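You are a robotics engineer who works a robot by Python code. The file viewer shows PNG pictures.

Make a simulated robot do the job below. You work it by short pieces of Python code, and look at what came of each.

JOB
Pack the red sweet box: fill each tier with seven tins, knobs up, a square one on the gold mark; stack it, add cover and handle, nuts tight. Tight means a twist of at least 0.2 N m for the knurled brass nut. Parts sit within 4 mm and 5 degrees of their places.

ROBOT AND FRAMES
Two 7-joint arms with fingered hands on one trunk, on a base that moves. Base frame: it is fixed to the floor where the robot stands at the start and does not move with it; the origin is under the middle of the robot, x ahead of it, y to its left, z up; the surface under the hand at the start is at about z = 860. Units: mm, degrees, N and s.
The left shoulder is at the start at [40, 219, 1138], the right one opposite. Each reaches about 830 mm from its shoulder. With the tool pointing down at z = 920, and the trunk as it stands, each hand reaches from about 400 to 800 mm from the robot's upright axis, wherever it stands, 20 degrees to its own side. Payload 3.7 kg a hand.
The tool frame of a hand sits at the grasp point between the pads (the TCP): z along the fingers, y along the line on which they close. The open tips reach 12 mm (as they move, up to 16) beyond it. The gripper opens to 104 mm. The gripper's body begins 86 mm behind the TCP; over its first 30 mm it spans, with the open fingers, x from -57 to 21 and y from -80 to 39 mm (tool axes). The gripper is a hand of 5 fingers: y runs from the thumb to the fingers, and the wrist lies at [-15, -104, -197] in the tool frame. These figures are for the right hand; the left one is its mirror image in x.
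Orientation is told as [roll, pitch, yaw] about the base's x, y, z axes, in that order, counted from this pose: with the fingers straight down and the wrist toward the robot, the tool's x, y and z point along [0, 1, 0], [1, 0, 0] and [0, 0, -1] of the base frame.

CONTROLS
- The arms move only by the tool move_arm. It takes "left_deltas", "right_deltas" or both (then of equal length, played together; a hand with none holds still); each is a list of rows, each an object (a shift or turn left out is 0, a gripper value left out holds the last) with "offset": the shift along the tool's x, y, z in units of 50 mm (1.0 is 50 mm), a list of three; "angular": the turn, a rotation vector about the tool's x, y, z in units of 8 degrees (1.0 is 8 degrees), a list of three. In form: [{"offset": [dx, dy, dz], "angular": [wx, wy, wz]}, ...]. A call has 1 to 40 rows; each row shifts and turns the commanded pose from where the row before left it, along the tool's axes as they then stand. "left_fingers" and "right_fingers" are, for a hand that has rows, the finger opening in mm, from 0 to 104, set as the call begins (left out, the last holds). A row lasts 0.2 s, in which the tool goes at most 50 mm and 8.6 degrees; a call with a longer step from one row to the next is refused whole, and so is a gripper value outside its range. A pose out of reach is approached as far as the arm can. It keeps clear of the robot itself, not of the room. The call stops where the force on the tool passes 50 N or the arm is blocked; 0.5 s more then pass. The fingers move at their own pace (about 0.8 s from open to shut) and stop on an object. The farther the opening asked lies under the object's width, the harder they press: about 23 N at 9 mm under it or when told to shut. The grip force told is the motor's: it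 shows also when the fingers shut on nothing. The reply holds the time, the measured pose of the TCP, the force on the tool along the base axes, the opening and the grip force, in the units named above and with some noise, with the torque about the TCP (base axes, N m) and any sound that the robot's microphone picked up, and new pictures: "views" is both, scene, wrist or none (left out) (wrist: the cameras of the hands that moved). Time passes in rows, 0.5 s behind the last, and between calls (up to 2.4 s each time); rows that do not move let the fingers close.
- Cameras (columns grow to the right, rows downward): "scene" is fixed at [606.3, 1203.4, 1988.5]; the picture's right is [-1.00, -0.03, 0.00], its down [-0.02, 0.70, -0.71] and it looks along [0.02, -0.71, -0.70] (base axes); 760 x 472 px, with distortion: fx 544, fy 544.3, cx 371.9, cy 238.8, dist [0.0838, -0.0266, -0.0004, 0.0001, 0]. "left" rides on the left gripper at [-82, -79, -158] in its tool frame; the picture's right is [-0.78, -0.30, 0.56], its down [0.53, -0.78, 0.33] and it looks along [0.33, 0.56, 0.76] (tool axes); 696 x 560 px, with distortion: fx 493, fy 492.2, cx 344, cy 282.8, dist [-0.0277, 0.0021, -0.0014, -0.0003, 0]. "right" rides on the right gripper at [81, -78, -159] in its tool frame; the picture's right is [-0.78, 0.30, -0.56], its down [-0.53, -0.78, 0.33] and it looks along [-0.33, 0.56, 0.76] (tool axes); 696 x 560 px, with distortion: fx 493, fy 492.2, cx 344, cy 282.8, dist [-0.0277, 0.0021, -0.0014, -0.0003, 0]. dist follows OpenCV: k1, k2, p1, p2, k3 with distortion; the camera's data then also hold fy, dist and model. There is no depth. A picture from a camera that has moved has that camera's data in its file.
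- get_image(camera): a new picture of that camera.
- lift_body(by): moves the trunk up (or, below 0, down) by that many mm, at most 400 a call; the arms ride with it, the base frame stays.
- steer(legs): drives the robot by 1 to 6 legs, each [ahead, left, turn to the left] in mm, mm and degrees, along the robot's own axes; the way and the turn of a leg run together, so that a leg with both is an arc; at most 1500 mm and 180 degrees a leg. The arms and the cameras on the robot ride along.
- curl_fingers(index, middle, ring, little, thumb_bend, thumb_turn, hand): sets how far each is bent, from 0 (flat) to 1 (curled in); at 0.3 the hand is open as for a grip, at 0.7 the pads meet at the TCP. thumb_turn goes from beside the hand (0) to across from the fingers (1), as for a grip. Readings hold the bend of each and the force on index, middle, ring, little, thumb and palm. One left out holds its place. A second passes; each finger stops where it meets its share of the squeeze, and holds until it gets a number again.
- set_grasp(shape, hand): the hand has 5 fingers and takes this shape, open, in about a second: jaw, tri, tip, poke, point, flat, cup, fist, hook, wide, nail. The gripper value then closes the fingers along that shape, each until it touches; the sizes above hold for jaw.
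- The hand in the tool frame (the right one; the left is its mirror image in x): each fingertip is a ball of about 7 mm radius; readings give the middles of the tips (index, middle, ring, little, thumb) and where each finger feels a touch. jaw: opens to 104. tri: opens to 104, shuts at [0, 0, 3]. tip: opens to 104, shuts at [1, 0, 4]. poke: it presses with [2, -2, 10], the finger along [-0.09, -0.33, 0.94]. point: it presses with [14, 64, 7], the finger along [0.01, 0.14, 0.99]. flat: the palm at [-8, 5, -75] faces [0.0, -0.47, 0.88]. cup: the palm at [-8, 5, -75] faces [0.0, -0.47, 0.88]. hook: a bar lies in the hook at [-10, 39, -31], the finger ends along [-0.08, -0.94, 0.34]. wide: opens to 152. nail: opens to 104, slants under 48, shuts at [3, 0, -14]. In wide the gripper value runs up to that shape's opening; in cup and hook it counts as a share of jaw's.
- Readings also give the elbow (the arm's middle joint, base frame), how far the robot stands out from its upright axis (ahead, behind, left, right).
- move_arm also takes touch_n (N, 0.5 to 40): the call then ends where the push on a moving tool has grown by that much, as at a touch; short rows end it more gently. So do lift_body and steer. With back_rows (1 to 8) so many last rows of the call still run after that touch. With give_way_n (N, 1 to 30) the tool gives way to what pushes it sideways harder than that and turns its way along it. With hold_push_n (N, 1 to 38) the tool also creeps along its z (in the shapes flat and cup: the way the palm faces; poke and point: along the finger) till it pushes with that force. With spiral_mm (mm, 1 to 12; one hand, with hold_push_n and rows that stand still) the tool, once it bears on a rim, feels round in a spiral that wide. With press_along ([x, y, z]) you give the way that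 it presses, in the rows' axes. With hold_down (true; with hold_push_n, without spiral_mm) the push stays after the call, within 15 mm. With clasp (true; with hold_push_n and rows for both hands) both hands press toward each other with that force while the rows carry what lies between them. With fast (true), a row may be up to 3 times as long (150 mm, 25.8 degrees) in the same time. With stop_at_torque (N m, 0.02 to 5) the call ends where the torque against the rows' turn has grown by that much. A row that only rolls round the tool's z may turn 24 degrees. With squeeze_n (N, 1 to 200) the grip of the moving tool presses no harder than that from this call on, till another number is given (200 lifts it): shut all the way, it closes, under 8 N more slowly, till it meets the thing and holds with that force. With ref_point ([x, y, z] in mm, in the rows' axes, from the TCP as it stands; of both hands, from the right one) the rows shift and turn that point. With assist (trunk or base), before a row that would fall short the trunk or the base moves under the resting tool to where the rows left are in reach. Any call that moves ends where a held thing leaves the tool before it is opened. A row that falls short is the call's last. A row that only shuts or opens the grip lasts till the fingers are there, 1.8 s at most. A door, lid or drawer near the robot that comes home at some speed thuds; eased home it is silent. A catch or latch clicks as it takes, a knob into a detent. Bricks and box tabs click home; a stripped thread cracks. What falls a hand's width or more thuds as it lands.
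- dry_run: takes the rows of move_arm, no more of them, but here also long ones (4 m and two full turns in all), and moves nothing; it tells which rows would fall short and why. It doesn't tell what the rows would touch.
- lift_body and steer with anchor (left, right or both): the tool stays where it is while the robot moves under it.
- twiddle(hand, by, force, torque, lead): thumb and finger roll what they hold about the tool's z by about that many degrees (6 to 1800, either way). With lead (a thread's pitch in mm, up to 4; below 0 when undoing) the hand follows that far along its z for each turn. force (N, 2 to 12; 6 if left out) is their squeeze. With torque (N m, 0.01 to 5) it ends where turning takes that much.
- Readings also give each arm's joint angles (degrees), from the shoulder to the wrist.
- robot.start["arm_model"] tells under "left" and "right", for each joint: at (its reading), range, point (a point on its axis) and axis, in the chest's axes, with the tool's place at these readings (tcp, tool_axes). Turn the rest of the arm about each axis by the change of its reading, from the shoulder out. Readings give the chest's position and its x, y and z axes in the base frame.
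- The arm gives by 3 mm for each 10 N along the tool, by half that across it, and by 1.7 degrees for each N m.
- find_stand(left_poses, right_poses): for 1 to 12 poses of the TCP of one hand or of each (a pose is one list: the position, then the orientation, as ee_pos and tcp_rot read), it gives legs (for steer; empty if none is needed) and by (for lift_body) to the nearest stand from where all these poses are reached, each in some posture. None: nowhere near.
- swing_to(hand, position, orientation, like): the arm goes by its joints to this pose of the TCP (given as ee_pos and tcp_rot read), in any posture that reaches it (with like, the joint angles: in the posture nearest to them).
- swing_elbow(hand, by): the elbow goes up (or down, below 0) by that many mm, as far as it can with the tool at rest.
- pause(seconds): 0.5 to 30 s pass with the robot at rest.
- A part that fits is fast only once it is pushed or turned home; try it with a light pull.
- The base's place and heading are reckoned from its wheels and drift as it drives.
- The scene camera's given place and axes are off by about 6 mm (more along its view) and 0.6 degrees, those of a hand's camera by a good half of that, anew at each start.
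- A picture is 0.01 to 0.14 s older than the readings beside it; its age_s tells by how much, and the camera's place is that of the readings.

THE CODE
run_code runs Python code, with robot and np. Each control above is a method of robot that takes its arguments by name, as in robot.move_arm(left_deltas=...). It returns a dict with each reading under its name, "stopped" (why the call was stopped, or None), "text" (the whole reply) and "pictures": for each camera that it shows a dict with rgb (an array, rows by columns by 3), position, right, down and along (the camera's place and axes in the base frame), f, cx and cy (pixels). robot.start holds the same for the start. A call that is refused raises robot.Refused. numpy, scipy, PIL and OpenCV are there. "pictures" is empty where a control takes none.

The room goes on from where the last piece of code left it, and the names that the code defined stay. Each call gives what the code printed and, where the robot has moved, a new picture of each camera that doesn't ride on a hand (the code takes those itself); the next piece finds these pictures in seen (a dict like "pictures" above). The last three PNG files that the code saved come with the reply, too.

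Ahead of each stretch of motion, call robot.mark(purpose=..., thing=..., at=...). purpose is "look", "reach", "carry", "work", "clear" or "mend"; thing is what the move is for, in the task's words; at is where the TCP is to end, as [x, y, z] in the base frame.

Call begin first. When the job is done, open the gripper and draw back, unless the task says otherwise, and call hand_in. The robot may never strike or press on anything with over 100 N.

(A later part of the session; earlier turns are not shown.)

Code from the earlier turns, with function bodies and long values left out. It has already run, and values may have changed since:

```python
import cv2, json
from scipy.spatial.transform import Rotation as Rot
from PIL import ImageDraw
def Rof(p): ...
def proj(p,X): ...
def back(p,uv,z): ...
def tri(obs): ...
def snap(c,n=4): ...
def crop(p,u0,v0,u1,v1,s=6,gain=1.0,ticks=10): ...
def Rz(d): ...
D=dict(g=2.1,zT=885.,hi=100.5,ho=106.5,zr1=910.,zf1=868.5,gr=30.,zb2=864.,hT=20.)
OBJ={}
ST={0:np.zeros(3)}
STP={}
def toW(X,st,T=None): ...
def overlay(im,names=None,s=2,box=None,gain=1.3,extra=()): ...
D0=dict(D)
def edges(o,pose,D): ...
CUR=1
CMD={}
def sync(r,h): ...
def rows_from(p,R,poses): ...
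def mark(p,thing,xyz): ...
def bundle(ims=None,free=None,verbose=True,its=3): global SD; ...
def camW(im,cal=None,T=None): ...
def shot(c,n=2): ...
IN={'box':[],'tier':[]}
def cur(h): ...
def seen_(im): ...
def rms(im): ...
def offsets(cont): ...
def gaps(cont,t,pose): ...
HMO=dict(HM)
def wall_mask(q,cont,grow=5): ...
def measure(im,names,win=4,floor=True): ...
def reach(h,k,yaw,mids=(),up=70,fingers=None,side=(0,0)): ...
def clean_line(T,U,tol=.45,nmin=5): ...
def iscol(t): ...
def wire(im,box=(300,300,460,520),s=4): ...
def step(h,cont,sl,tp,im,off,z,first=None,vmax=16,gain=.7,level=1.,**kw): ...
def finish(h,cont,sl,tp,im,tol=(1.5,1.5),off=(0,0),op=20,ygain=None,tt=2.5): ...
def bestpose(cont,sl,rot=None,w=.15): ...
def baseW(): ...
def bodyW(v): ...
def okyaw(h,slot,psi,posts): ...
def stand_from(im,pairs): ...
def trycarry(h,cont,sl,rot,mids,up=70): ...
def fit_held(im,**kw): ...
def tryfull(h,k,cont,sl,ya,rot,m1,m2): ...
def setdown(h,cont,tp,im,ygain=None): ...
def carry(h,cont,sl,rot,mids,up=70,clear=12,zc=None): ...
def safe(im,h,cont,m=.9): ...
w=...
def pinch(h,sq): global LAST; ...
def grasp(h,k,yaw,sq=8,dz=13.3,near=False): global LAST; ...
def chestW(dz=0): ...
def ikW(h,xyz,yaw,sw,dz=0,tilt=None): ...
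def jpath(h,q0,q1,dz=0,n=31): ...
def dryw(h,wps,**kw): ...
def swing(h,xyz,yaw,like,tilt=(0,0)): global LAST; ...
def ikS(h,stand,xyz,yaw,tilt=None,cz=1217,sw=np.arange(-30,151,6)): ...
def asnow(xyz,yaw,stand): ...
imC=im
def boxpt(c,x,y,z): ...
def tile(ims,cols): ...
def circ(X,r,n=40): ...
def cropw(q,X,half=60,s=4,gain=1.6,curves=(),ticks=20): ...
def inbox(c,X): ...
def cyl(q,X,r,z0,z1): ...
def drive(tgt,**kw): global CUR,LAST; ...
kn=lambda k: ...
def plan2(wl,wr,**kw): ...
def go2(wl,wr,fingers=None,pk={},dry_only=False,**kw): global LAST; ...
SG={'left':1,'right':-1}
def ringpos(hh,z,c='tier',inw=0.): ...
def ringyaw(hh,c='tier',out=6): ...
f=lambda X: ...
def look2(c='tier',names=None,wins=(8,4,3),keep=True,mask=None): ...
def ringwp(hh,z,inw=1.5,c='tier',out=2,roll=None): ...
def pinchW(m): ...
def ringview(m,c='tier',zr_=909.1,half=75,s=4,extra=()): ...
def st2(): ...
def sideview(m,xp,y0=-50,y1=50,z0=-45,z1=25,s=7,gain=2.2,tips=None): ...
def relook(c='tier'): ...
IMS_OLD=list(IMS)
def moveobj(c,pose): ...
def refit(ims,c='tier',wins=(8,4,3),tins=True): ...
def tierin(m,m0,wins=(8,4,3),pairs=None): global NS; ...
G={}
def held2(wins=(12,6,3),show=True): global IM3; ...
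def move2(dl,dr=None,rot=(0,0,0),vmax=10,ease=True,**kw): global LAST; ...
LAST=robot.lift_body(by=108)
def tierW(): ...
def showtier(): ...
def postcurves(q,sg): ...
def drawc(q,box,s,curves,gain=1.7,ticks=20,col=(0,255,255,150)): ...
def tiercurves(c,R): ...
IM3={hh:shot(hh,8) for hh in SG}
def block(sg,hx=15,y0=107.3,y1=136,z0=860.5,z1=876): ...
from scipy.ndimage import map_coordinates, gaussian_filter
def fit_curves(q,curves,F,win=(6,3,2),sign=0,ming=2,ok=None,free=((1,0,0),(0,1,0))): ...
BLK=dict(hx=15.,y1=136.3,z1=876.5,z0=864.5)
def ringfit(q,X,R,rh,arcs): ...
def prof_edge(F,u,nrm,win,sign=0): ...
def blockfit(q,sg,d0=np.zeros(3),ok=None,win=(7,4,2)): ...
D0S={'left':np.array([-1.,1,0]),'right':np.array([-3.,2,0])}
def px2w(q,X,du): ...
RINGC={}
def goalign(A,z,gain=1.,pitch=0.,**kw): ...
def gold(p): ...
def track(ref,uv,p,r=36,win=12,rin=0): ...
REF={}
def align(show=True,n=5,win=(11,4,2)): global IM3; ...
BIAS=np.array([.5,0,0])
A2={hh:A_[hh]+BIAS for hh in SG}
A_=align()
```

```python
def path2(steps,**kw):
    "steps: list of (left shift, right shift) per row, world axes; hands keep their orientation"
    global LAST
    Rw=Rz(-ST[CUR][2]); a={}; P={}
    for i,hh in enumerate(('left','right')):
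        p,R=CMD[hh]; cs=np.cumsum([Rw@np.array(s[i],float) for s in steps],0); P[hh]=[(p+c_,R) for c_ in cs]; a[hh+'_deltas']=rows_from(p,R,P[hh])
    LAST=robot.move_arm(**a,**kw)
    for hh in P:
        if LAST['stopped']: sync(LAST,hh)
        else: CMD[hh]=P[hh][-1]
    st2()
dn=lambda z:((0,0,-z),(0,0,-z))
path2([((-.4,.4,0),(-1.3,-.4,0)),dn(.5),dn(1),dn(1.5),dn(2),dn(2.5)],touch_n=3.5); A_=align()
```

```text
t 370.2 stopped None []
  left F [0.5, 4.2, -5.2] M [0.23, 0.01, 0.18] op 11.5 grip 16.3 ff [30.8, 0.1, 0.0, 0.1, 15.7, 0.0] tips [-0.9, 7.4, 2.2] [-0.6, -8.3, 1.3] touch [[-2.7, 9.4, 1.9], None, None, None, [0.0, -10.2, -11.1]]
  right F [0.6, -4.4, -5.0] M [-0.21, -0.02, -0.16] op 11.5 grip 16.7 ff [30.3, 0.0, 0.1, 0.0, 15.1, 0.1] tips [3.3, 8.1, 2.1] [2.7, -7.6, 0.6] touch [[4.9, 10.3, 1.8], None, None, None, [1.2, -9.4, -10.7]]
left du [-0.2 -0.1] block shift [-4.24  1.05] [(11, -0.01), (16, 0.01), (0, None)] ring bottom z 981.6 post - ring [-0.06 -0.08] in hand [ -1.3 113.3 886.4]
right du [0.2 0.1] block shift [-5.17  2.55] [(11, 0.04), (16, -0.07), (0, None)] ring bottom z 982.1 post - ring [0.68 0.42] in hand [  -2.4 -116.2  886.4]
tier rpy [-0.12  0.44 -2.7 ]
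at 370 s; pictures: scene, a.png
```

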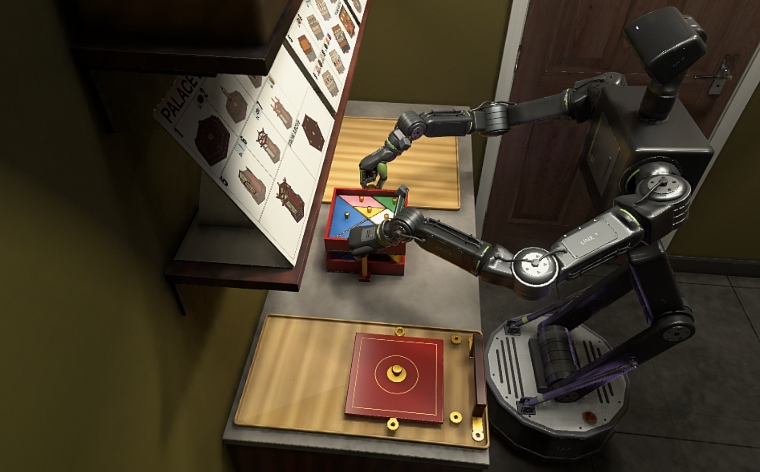

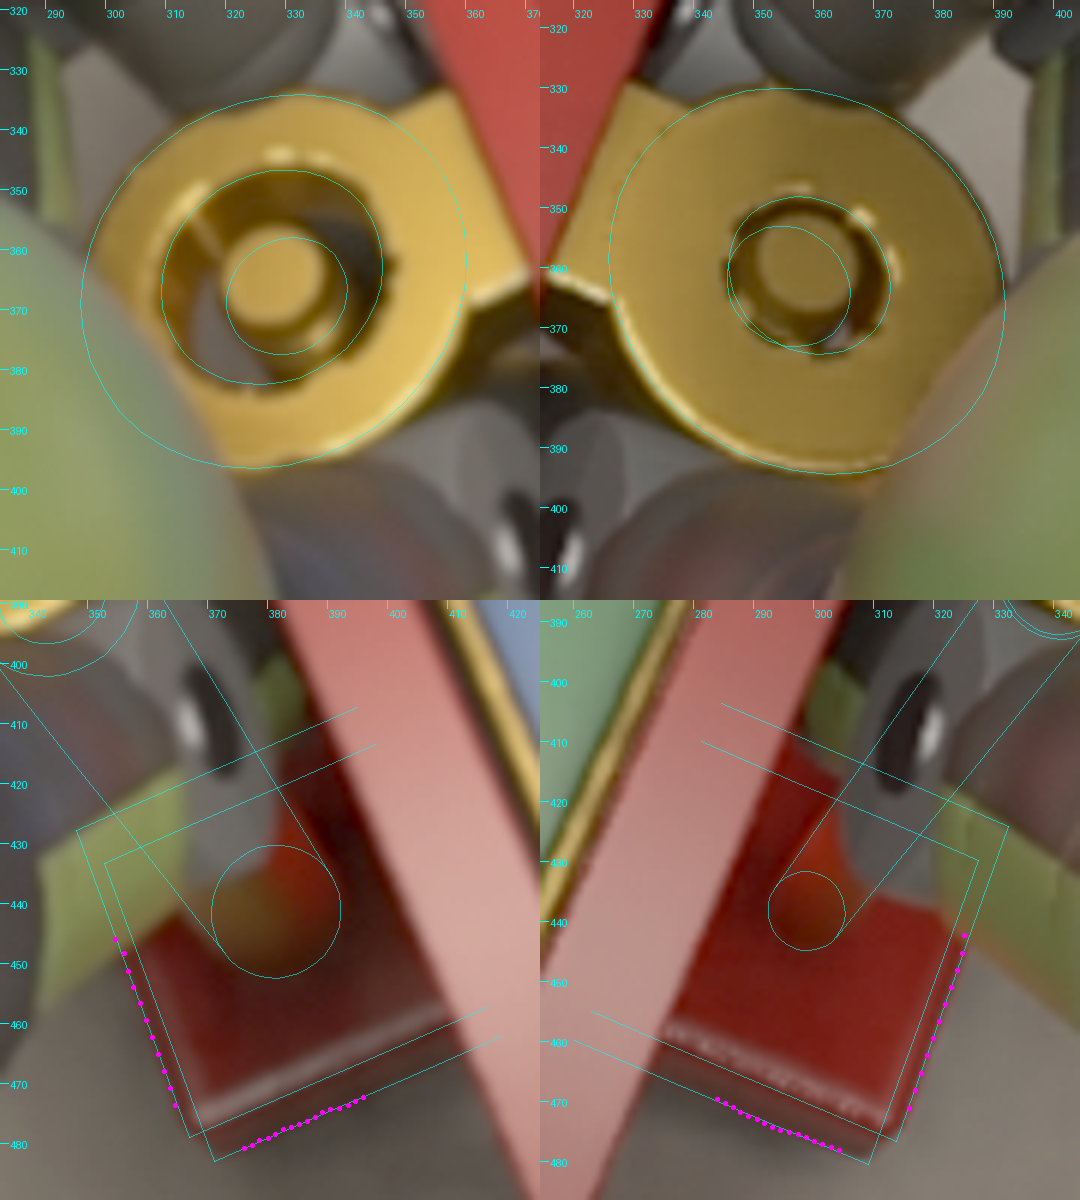

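```python
path2([((.4,0,-2),(.5,0,-2))]+[dn(3)]*3+[dn(2)]*7,touch_n=4); A_=align()
```

```text
t 372.6 stopped stopped in row 10 (left hand): the force on the tool changed by as much as was asked; the commanded pose now lies on the row's line, as far along as the tool got []
  left F [1.4, 1.2, -6.7] M [0.19, 0.01, 0.09] op 11.4 grip 16.1 ff [32.1, 0.1, 0.0, 0.0, 15.8, 0.0] tips [-0.9, 7.4, 2.2] [-0.6, -8.3, 1.3] touch [[-2.8, 9.1, 1.6], None, None, None, [0.0, -9.7, -10.2]]
  right F [0.7, -3.2, -4.8] M [-0.21, 0.01, -0.12] op 11.4 grip 16.2 ff [31.3, 0.0, 0.1, 0.0, 15.4, 0.0] tips [2.7, 8.6, 2.8] [2.7, -7.6, 0.6] touch [[5.1, 10.0, 2.0], None, None, None, [0.8, -9.1, -10.4]]
left du [-0.4 -0.2] block shift [-4.45  2.1 ] [(7, -0.05), (16, -0.04), (0, None)] ring bottom z 961.5 post - ring [-1.63  0.21] in hand [ -1.2 113.3 886.3]
right du [ 0.2 -0.7] block shift [-5.9   1.09] [(6, 0.0), (16, 0.02), (0, None)] ring bottom z 962.3 post - ring [0.11 1.23] in hand [  -2.5 -116.4  886.6]
tier rpy [-0.18  0.64 -3.05]
at 373 s; pictures: scene, a.png
```

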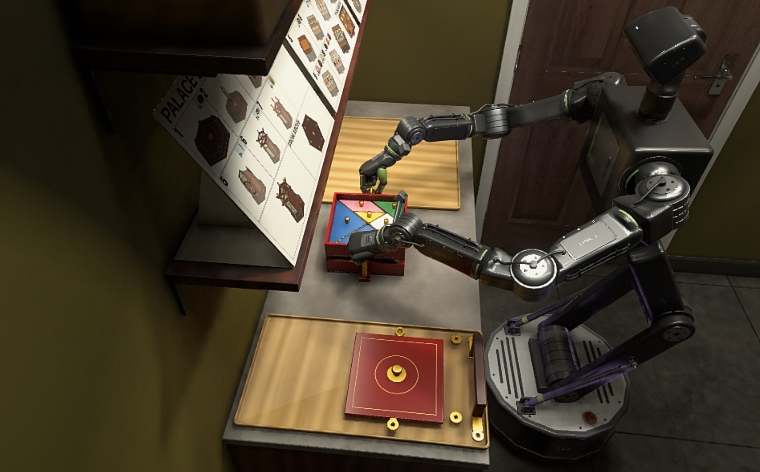

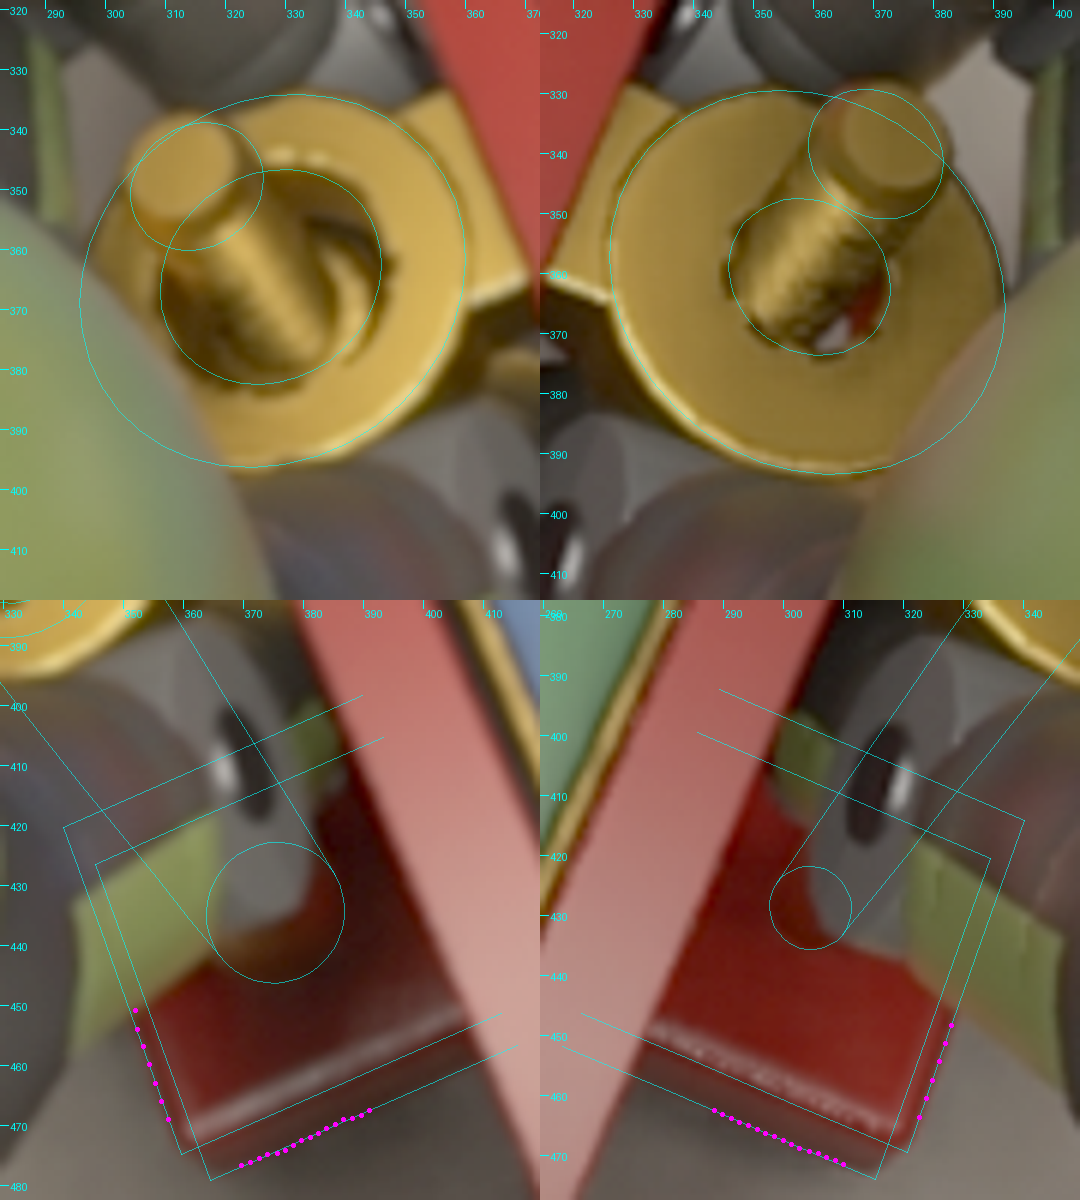

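```python
path2([((-.5,0,-2),(.3,0,-2))]+[dn(2)]*4+[dn(1.3)]*6,touch_n=6.5); A_=align()
```

```text
t 375.2 stopped None []
  left F [1.5, -1.8, -2.0] M [0.14, -0.08, 0.08] op 11.4 grip 16.1 ff [29.2, 0.0, 0.0, 0.0, 16.4, 0.1] tips [-2.5, 7.2, 1.7] [-0.6, -8.3, 1.3] touch [[-2.7, 8.3, 2.2], None, None, None, [-0.4, -10.5, -10.6]]
  right F [-0.1, -0.9, -2.5] M [-0.15, -0.03, -0.05] op 11.6 grip 15.9 ff [22.3, 0.1, 0.0, 0.0, 15.9, 0.0] tips [1.8, 7.3, 1.8] [0.9, -7.4, 0.8] touch [[3.0, 10.3, 0.9], None, None, None, [0.6, -8.8, -10.6]]
left du [0.6 0.3] block shift [-4.16  1.36] [(4, 0.07), (16, -0.01), (0, None)] ring bottom z 947.9 post - ring [-1.34  0.18] in hand [ -0.9 113.4 886.2]
right du [3.4 1.9] block shift [-4.25  2.35] [(5, 0.04), (16, 0.06), (4, 0.3)] ring bottom z 946.6 post - ring [-0.18  1.65] in hand [  -2.4 -114.9  886.9]
tier rpy [ 0.3   0.23 -2.61]
at 375 s; pictures: scene, a.png
```

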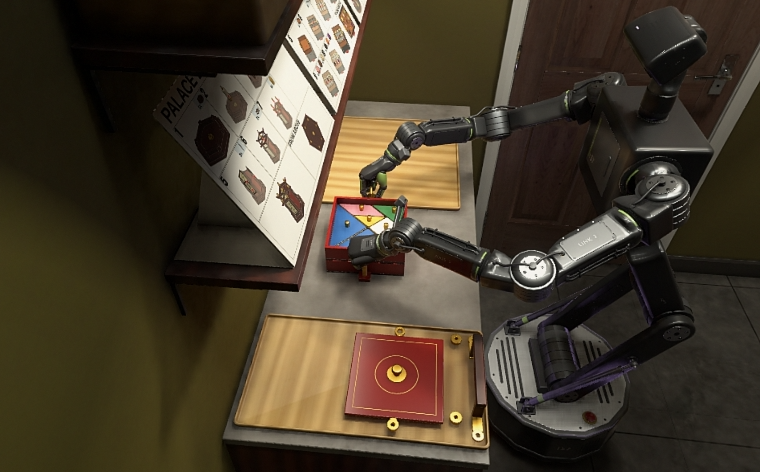

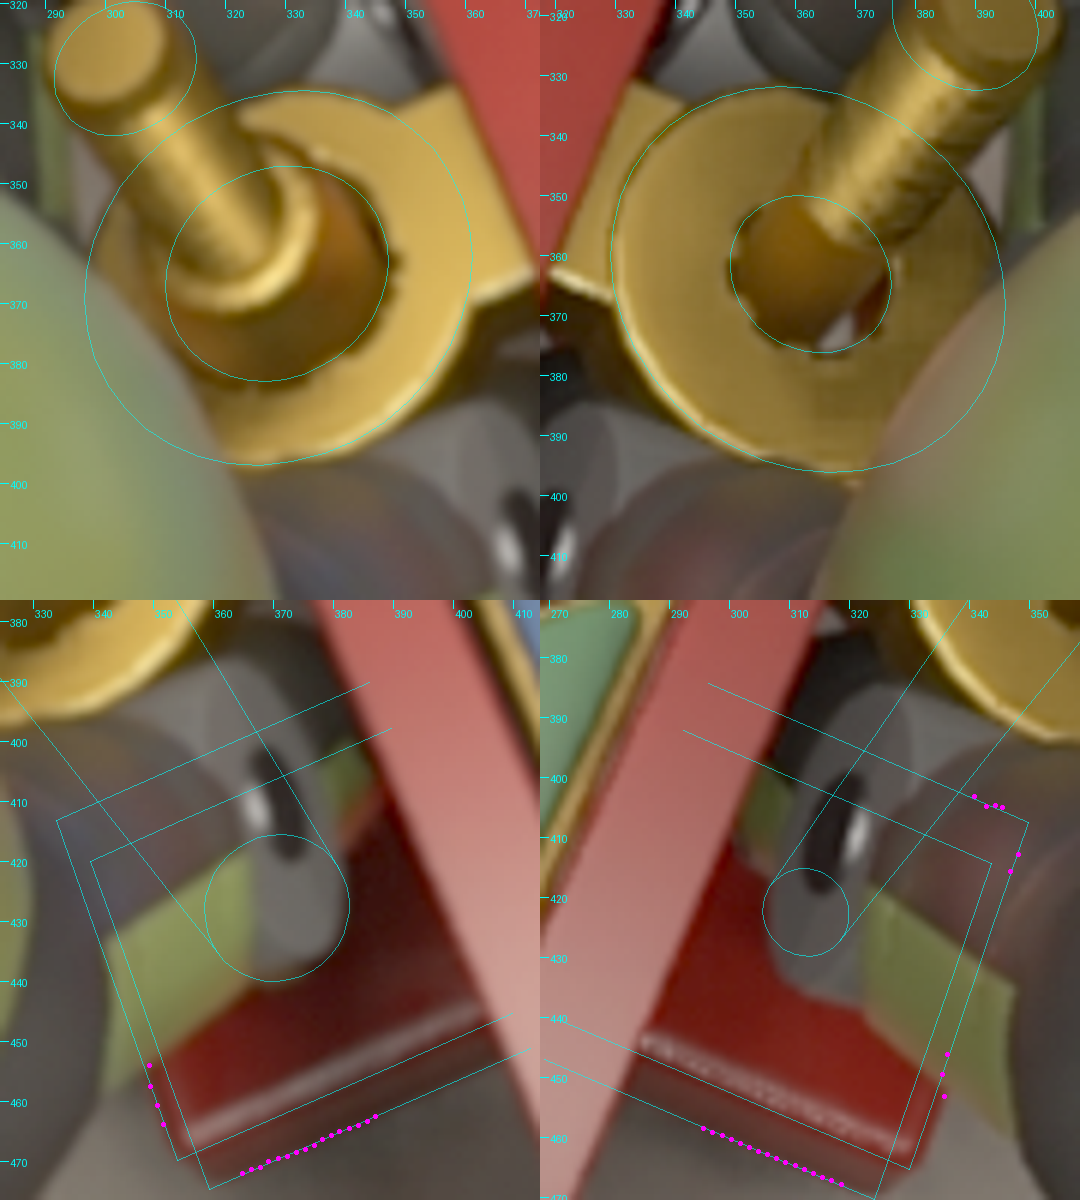

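```python
path2([dn(.7),dn(.6),dn(0),dn(0)],touch_n=4)
sc_im=shot('scene',6); q=camW(sc_im); b=OBJ['box']['pose']
drawc(q,(310,180,420,290),8,[],ticks=10,gain=1.6).save('/tmp/b.png')
```

```text
t 376.1 stopped None []
  left F [2.47, -1.65, -2.54] M [0.12, -0.11, 0.12] op 11.4 grip 16.5 ff [29.5, 0.0, 0.1, 0.0, 15.9, 0.0] tips [-2.5, 7.2, 1.7] [-0.6, -8.3, 1.3] touch [[-2.1, 8.3, 2.1], None, None, None, [-0.2, -9.6, -11.0]]
  right F [0.27, -1.51, -0.52] M [-0.16, -0.09, -0.08] op 11.6 grip 16.4 ff [23.3, 0.0, 0.1, 0.0, 15.8, 0.0] tips [1.8, 7.3, 1.8] [0.9, -7.4, 0.8] touch [[3.0, 10.6, 2.4], None, None, None, [-0.6, -9.1, -10.5]]
at 376 s; pictures: scene, b.png
```

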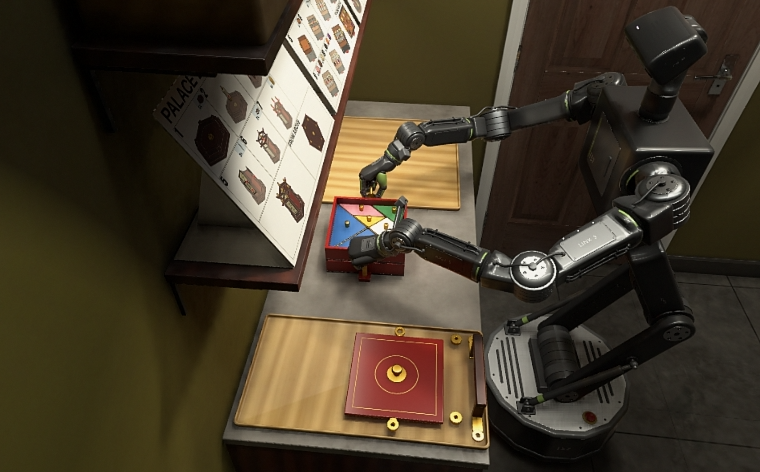

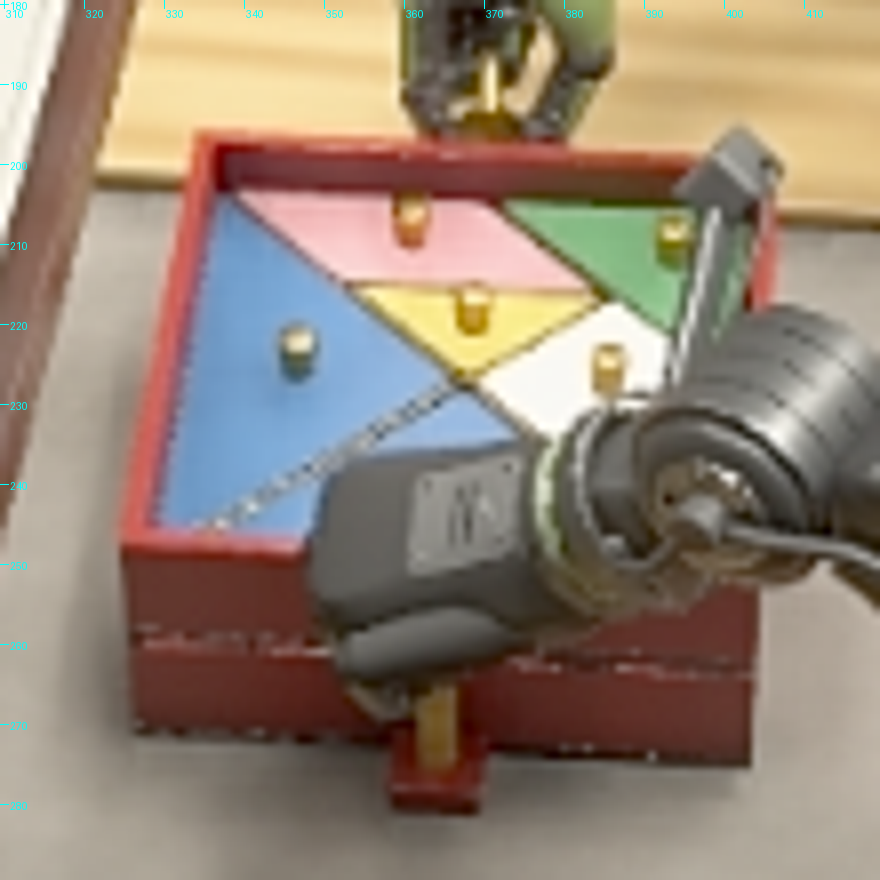

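```python
mark('clear','upper tier on the lower tier',toW(CMD['right'][0],CUR)+[0,-15,85])
LAST=robot.move_arm(left_deltas=[{}]*2,right_deltas=[{}]*2,left_fingers=38,right_fingers=38); st2()
assert min(LAST[hh+'_opening'] for hh in SG)>30
for hh in SG: sync(LAST,hh)
w={}
for hh in SG:
    p0,y0,t0=cur(hh); w[hh]=[(p0+[0,SG[hh]*4,8],y0,t0),(p0+[0,SG[hh]*12,45],y0,t0),(p0+[-10,SG[hh]*15,85],y0,t0*.6)]
go2(w['left'],w['right'],pk=dict(vmax=18,wmax=4,rad=10),touch_n=8); st2()
tile([crop(snap(hh,2),0,0,696,560,1,1.5,ticks=50) for hh in('left','right')],2).save('/tmp/a.png')
```

```text
t 379.1 stopped None []
  left F [-0.13, 1.27, -0.65] M [-0.03, 0.01, 0.03] op 27.1 grip 2.8 ff [0.6, 0.0, 0.0, 0.1, 0.0, 0.1] tips [-1.2, 19.6, 3.1] [0.5, -14.7, 2.3] touch [[-5.0, 20.0, 4.6], None, None, None, None]
  right F [-0.06, -1.27, -0.83] M [-0.01, 0.01, -0.01] op 31.5 grip 0.1 ff [1.1, 0.0, 0.0, 0.0, 0.0, 0.1] tips [0.5, 19.3, 3.3] [0.3, -15.4, 1.2] touch [[5.7, 19.1, 4.9], None, None, None, None]
Traceback (most recent call last):
  File "code200", line 3, in <module>
    assert min(LAST[hh+'_opening'] for hh in SG)>30
           ^^^^^^^^^^^^^^^^^^^^^^^^^^^^^^^^^^^^^^^^
AssertionError
at 379 s; pictures: scene
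```

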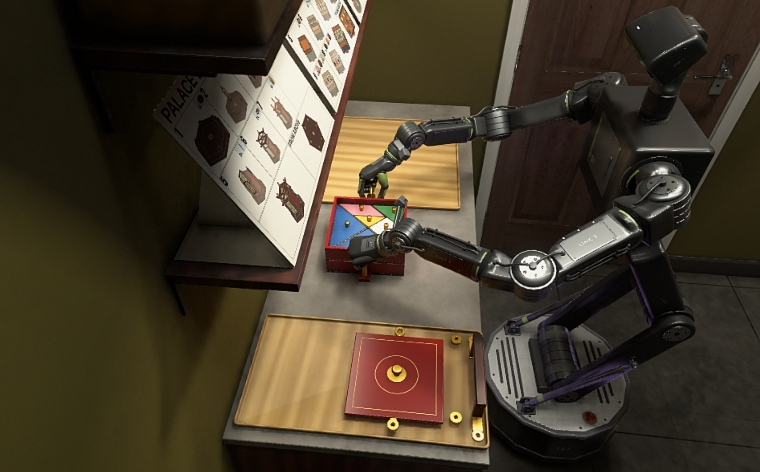

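```python
for hh in SG: sync(LAST,hh)
path2([((0,2.5,0),(0,-2.5,0)),((0,2.5,1),(0,-2.5,1))],left_fingers=42,right_fingers=42)
assert all(LAST[hh+'_fingertips'][0][1]>21 and LAST[hh+'_fingertips'][4][1]<-21 for hh in SG)
w={}
for hh in SG:
    p0,y0,t0=cur(hh); w[hh]=[(p0+[0,SG[hh]*7,40],y0,t0),(p0+[-10,SG[hh]*10,85],y0,t0*.6)]
go2(w['left'],w['right'],pk=dict(vmax=18,wmax=4,rad=10),touch_n=8); st2()
tile([crop(snap(hh,2),0,0,696,560,1,1.5,ticks=50) for hh in('left','right')],2).save('/tmp/a.png')
```

```text
t 380.8 stopped None []
  left F [0.8, 0.0, -0.9] M [-0.01, 0.0, 0.0] op 42.7 grip 0.1 ff [0.0, 0.1, 0.0, 0.0, 0.0, 0.1] tips [-0.3, 27.0, 4.2] [-0.4, -28.7, 3.4] touch None
  right F [-1.0, -0.6, 0.5] M [0.01, 0.01, -0.02] op 42.4 grip 0.0 ff [0.0, 0.9, 0.0, 0.0, 0.0, 0.0] tips [-0.5, 29.0, 4.4] [0.3, -28.7, 3.2] touch [None, [-7.7, 1.3, -24.2], None, None, None]
 t 384.7  F [0.6, -1.1, -0.3] op 42.7 ff [0.0, 0.0, 0.0, 0.1, 0.0, 0.0] q [78, 31, -72, 70, 64, -60, 39] el [290, 443, 1177] []
 t 384.7  F [-0.2, -0.8, -1.4] op 41.7 ff [0.1, 0.0, 0.0, 0.1, 0.0, 0.1] q [65, 21, -48, 73, 43, -74, 39] el [278, -242, 1113] []
t 384.7 stopped None []
  left F [0.6, -1.1, -0.3] M [0.02, 0.01, 0.02] op 42.7 grip 0.0 ff [0.0, 0.0, 0.0, 0.1, 0.0, 0.0] tips [-0.3, 27.0, 4.2] [-0.4, -28.7, 3.4] touch None
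  right F [-0.2, -0.8, -1.4] M [-0.03, -0.03, -0.02] op 41.7 grip 0.0 ff [0.1, 0.0, 0.0, 0.1, 0.0, 0.1] tips [-0.5, 29.0, 4.4] [0.3, -28.7, 3.2] touch None
at 385 s; pictures: scene, a.png
```

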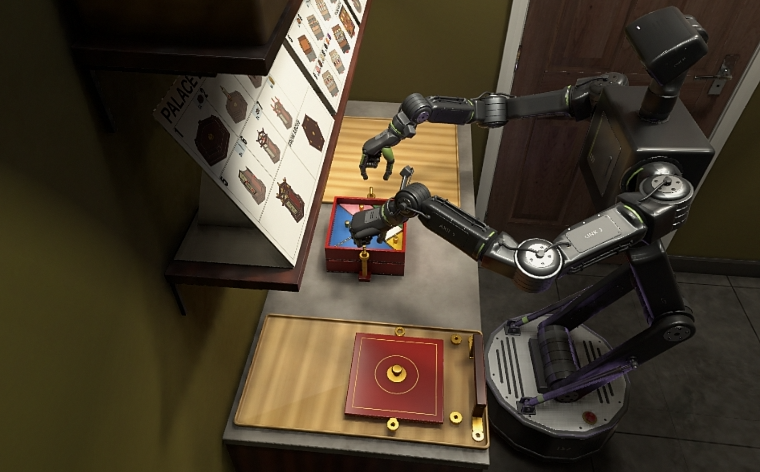

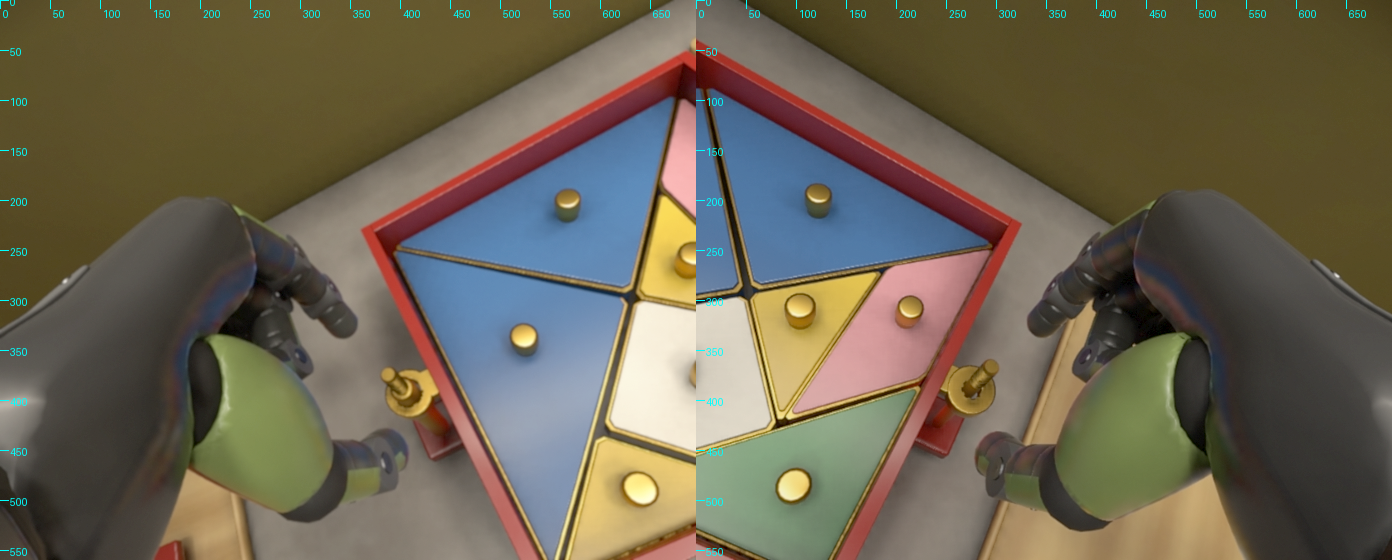

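```python
ZB2_TRAY=D['zb2']; D['zb2']=D0['zb2']=D['zr1']; moveobj('tier',OBJ['box']['pose'].copy())
ST[CUR]=ST[CUR]+[4.3,-1,0]; STP[CUR]=ST[CUR].copy()
IM2={hh:shot(hh,4) for hh in SG}; ims=list(IM2.values())
for hh in SG: IM2[hh]['mask']=HMO[hh]
for w in(10,6,3):
    for m in ims: measure(m,['tier']+IN['tier'],win=w,floor=False)
    bundle(ims,free=lambda b:b[0]=='n' or b==('st',CUR) or (w<10 and b[0]=='o' and b[1].startswith('tier_')),verbose=False)
print(ST[CUR],baseW()); offsets('tier')
for hh in SG: print(hh,seen_(IM2[hh]),rms(IM2[hh]),IM2[hh]['n'].round(2))
tile([overlay(IM2[hh],s=1,extra=postcurves(camW(IM2[hh]),SG[hh])+block(SG[hh])) for hh in('left','right')],2).save('/tmp/a.png')
T=[]
for hh in('left','right'):
    q=camW(IM2[hh]); X=ringpos(hh,954.6); T.append(cropw(q,X,50,6,curves=postcurves(q,SG[hh])+block(SG[hh])+[circ(X,12)]))
tile(T,2).save('/tmp/b.png')
```

```text
[-15.65102367   1.0414393    0.85688797] [-28.54803268  76.84146167  -0.84311203]
  tier_L1 [ 1.2 -1.3] -0.97
  tier_P [ 0.8 -0.4] -0.82
  tier_M [ 1.2 -1.6] -0.11
  tier_Sq [-0.5 -2.3] -0.03
  tier_S1 [1.3 1.5] -0.07
  tier_S2 [-1.1 -1.3] -0.28
  tier_L2 [ 1.  -2.9] 0.06
left {'tier_L1': 3, 'tier_P': 2, 'tier_Sq': 3, 'tier_S1': 3, 'tier_S2': 3, 'tier_L2': 3, 'tier': 3} 0.5 [-1.24 -0.87  0.08 -0.06 -0.01 -0.03]
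right {'tier_L1': 1, 'tier_P': 3, 'tier_M': 2, 'tier_Sq': 3, 'tier_S2': 3, 'tier_L2': 3, 'tier': 3} 0.64 [ 0.19  1.27 -0.36 -0.02  0.02  0.06]
at 385 s; pictures: a.png, b.png
```

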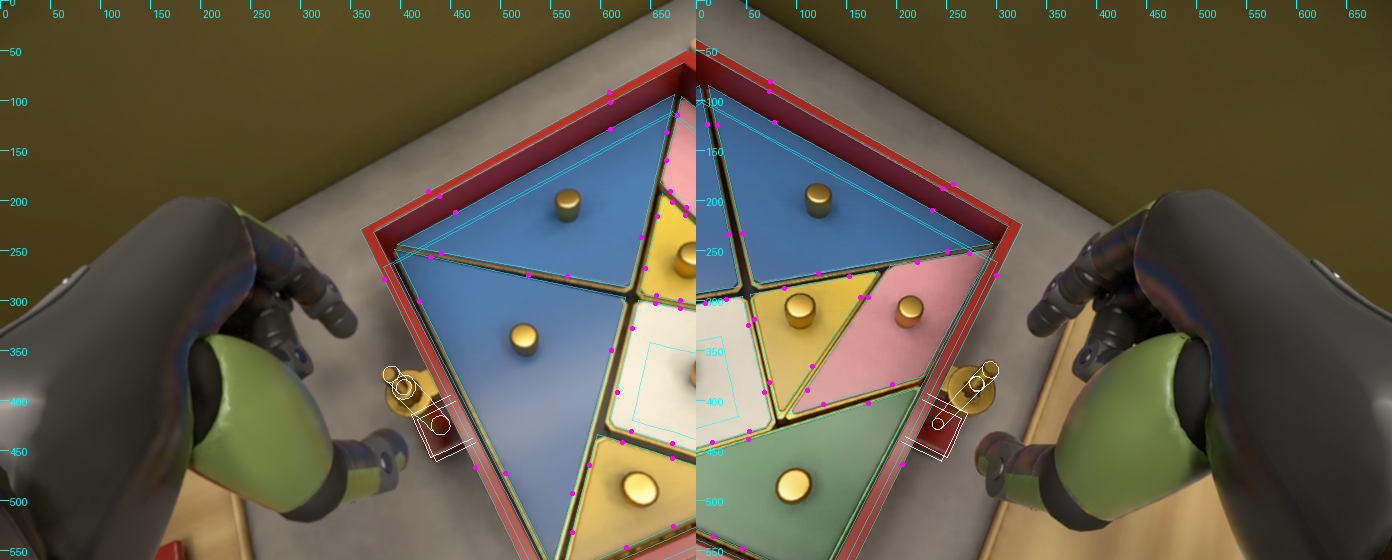

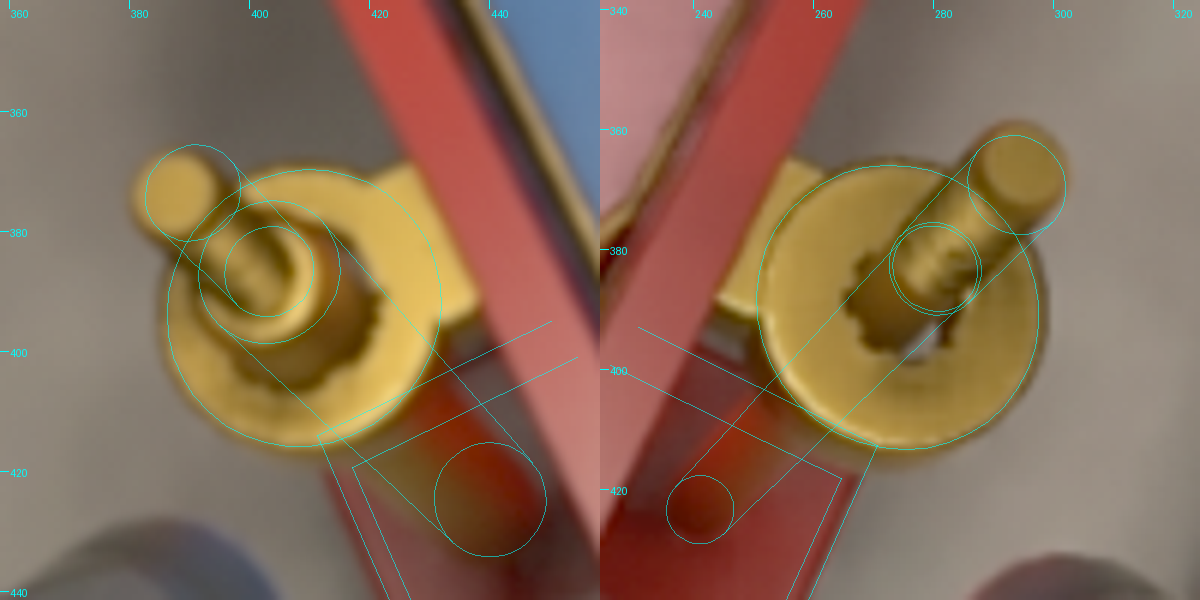

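```python
T=[]
for hh in('left','right'):
    q=camW(IM2[hh]); X=boxpt('tier',88,SG[hh]*90,945); cs=[np.linspace(e[0],e[1],30) for k in('tier','tier_L2','tier_L1','tier_P') for e in edges(OBJ[k],OBJ[k]['pose'],D)[:8]]
    cs=[V[(proj(q,V)>-500).all(1)] for V in cs]; cs=[V for V in cs if len(V)>1]
    T.append(cropw(q,X,50,7,curves=cs,ticks=20))
tile(T,2).save('/tmp/a.png')
for hh in SG: print(hh,{k:(v[:,0].astype(int).tolist(),IM2[hh]['r'][k].round(1).tolist()) for k,v in IM2[hh]['m'].items() if k in('tier','tier_L2')})
for k in IN['tier']:
    IN['tier'].remove(k); print(k,gaps('tier',OBJ[k]['t'],OBJ[k]['pose'])); IN['tier'].insert(0,k)
```

```text
left {'tier_L2': ([0, 0, 1, 1, 2, 2], [-0.1, 0.1, 0.5, 0.7, -0.4, 0.1]), 'tier': ([0, 0, 3, 3, 7, 7], [-0.0, 0.1, -0.2, -0.0, -0.2, -0.4])}
right {'tier_L2': ([0, 0, 1, 1, 2, 2], [0.1, -0.1, -0.1, -0.4, 0.3, 0.0]), 'tier': ([2, 2, 3, 3, 7, 7], [0.0, 0.0, 0.3, 0.1, 0.1, -0.1])}
tier_L1 {'wall': 1.9, 'Sq': 4.9, 'S1': 2.2, 'S2': 7.3, 'L2': 3.0}
tier_P {'wall': 0.8, 'M': 4.3, 'Sq': 6.4, 'S2': 2.0, 'L2': 2.0}
tier_M {'wall': 0.5, 'P': 4.3, 'Sq': 1.8, 'S2': 5.8}
tier_Sq {'wall': 3.6, 'M': 1.8, 'P': 6.4, 'L1': 4.9, 'S1': 5.0, 'S2': 2.2, 'L2': 8.7}
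tier_S1 {'wall': 3.5, 'Sq': 5.0, 'L1': 2.2}
tier_S2 {'wall': 50.7, 'Sq': 2.2, 'M': 5.8, 'P': 2.0, 'L1': 7.3, 'L2': 3.8}
tier_L2 {'wall': 1.1, 'S2': 3.8, 'Sq': 8.7, 'P': 2.0, 'L1': 3.0}
at 385 s; pictures: a.png
```

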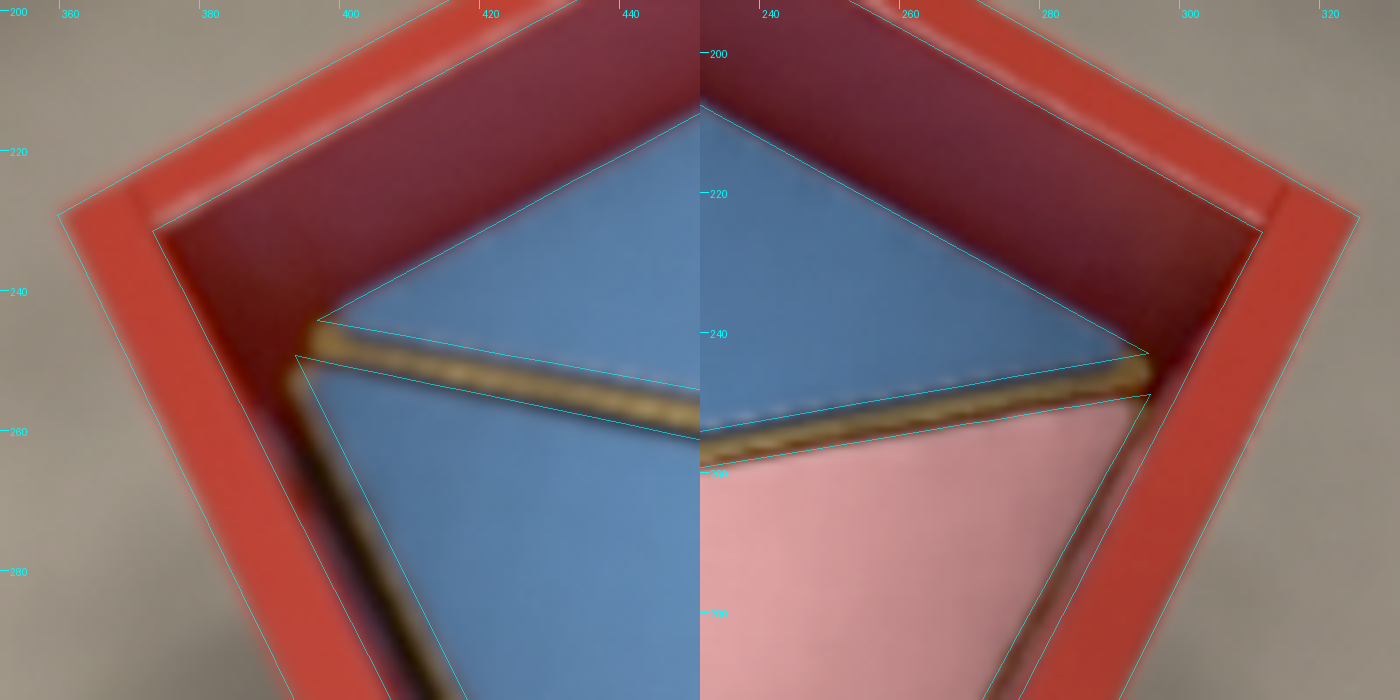

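```python
sc_im=shot('scene',8); qs=camW(sc_im)
crop(qs,335,318,500,455,8,1.4,ticks=10).save('/tmp/a.png')
qc=camW(imC); crop(qc,0,0,330,180,4,1.8,ticks=20).save('/tmp/b.png')
cands=[]
for nm,X in(('knob',(566,511,895)),('nutR',(419,407,875)),('nutL',(438,612,875)),('bar',(387,525,935)),('footL',(394,648,868))):
    for i,m in enumerate(IMS_OLD):
        if m['c']=='scene': continue
        q=camW(m); uv=proj(q,np.array(X,float))
        if 10<uv[0]<686 and 10<uv[1]<550 and not HMO[m['c']][int(uv[1]),int(uv[0])]:
            v=q['position']-X; cands.append((nm,int(np.linalg.norm(v)),i,m['c'],uv.round().astype(int).tolist(),int(np.degrees(np.arcsin(v[2]/np.linalg.norm(v))))))
for c in sorted(cands): print(c)
```

```text
('knob', 501, 69, 'right', [402, 11], 26)
('knob', 505, 74, 'right', [280, 42], 36)
('knob', 517, 73, 'right', [380, 21], 28)
('nutR', 412, 74, 'right', [97, 103], 51)
at 385 s; pictures: a.png, b.png
```

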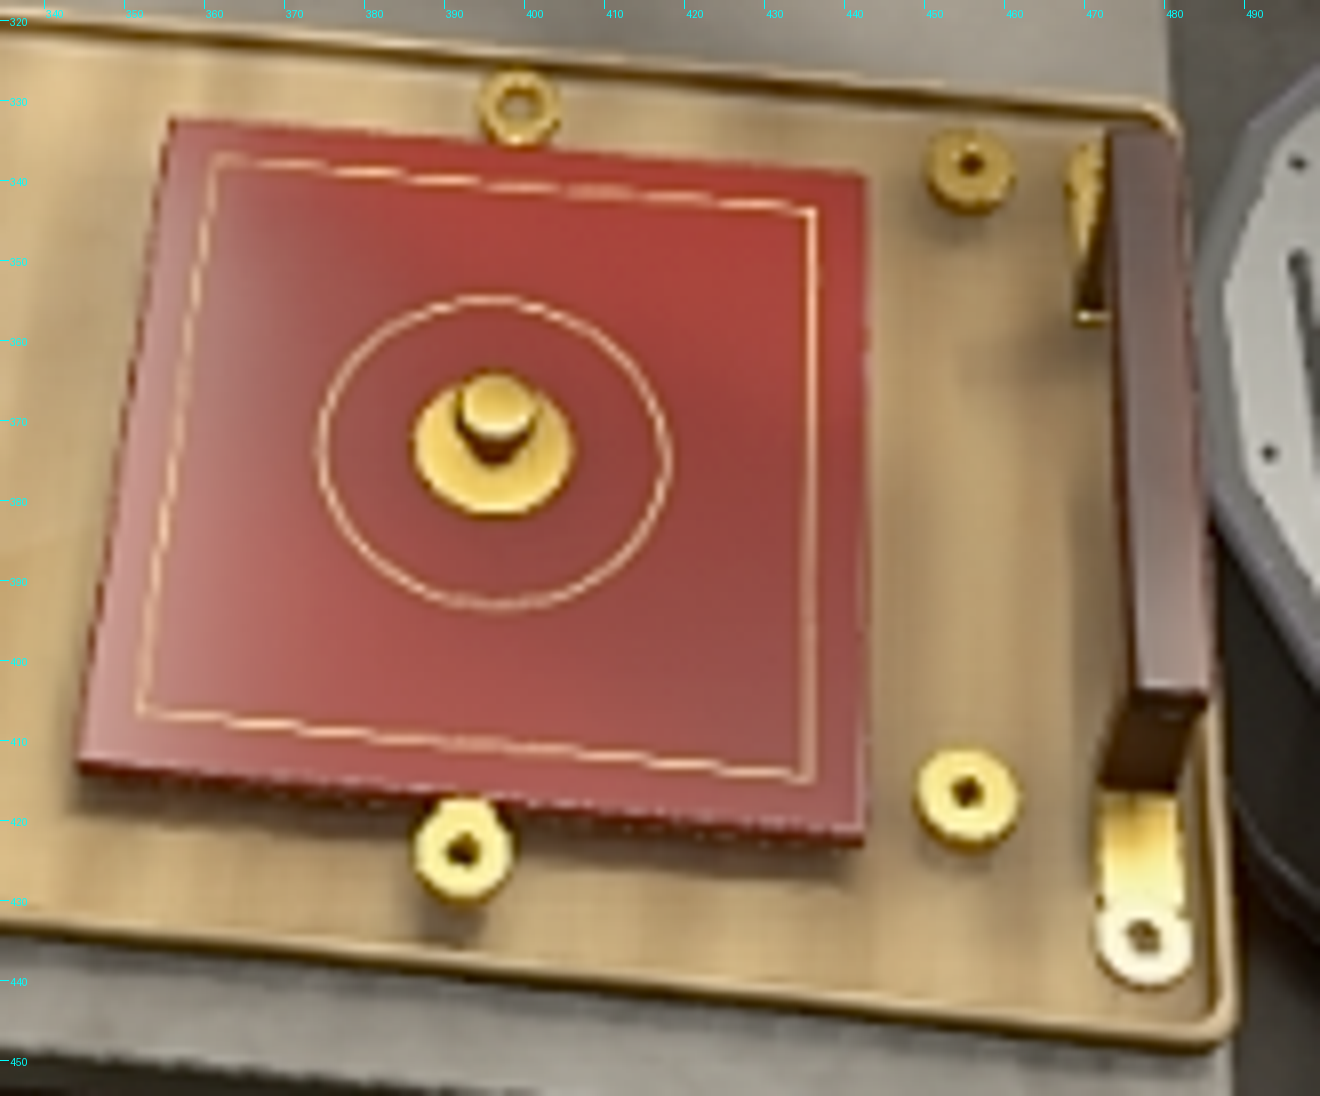

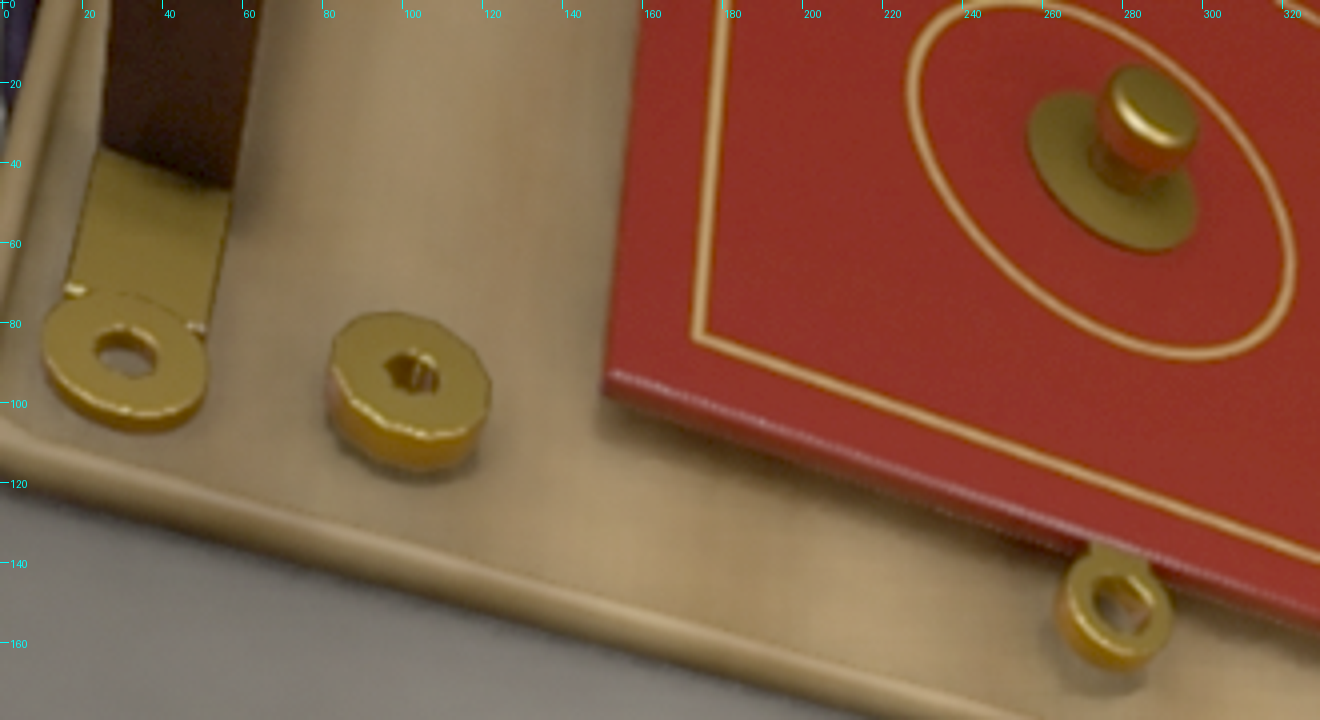

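```python
PT={}
for nm,us,uc in(('knobtop',(396.5,368.6),(286.5,26)),('disc',(396.2,373.2),(277.5,42)),('ringB',(399.3,330.3),(279,150)),('corner',(442.5,339.5),(151.5,92)),('nutR',(455.7,337.8),(102.5,92.5)),('line',(436.2,343.6),(174,84))):
    X,res=tri([(qs,us),(qc,uc)]); PT[nm]=X; print(nm,X.round(1),res)
zc=PT['disc'][2]
for nm,us,z in(('ringS',(392.4,423.6),PT['ringB'][2]),('nutL',(455.3,416.4),PT['nutR'][2]),('footL',(477.4,434.5),868),('c2',(356,332.5),zc),('c3',(344.2,412.5),zc),('c4',(442.6,421.3),zc),('l2',(361.2,337),zc),('l3',(351.6,406.3),zc),('l4',(436,414.8),zc)):
    PT[nm]=back(qs,us,z); print(nm,PT[nm].round(1))
PT['footR']=back(qc,(31,87.5),868); print('footR',PT['footR'].round(1),np.linalg.norm(PT['footR']-PT['footL']),np.linalg.norm(PT['ringS']-PT['ringB']))
print('leg base R',back(qc,(25,36.5),868).round(1),back(qc,(57.5,47),868).round(1),'leg base L',back(qs,(471.8,415.8),868).round(1),back(qs,(481.6,416.3),868).round(1))
for z in(920,930,940,950): print(z,[back(qs,u,z).round(0).tolist() for u in((473,333.5),(481,334),(476.5,403.5),(485.2,404))])
```

```text
knobtop [568.  519.8 906.3] [array([0.3, 0.1]), array([0.7, 0.3])]
disc [568.4 519.2 886.6] [array([0.1, 0.1]), array([0.3, 0.2])]
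ringB [559.7 398.  884.9] [array([0.2, 0.1]), array([0.8, 0.3])]
corner [455.1 421.5 884.5] [array([0.2, 0.1]), array([0.8, 0.4])]
nutR [422.1 412.5 880.5] [array([0.2, 0. ]), array([0.7, 0.3])]
line [471.4 434.5 885.5] [array([0.1, 0. ]), array([0.4, 0.2])]
ringS [577.5 640.2 884.9]
nutL [441.3 617.2 880.5]
footL [396.1 649.8 868. ]
c2 [666.7 408.3 886.6]
c3 [682.  618.7 886.6]
c4 [470.3 632.5 886.6]
l2 [653.4 421.3 886.6]
l3 [666.8 603.8 886.6]
l4 [483.4 618.2 886.6]
footR [378.4 411.3 868. ] 239.14970084371197 242.89723946926946
leg base R [371.6 453.8 868. ] [392. 453. 868.] leg base L [403.3 607.9 868. ] [382.1 608.2 868. ]
920 [[387.0, 427.0, 920.0], [369.0, 428.0, 920.0], [400.0, 607.0, 920.0], [381.0, 608.0, 920.0]]
930 [[389.0, 434.0, 930.0], [371.0, 435.0, 930.0], [402.0, 613.0, 930.0], [384.0, 614.0, 930.0]]
940 [[391.0, 442.0, 940.0], [373.0, 443.0, 940.0], [404.0, 619.0, 940.0], [386.0, 619.0, 940.0]]
950 [[393.0, 449.0, 950.0], [375.0, 450.0, 950.0], [406.0, 624.0, 950.0], [388.0, 625.0, 950.0]]
at 385 s; pictures: none, as the robot has not moved
```

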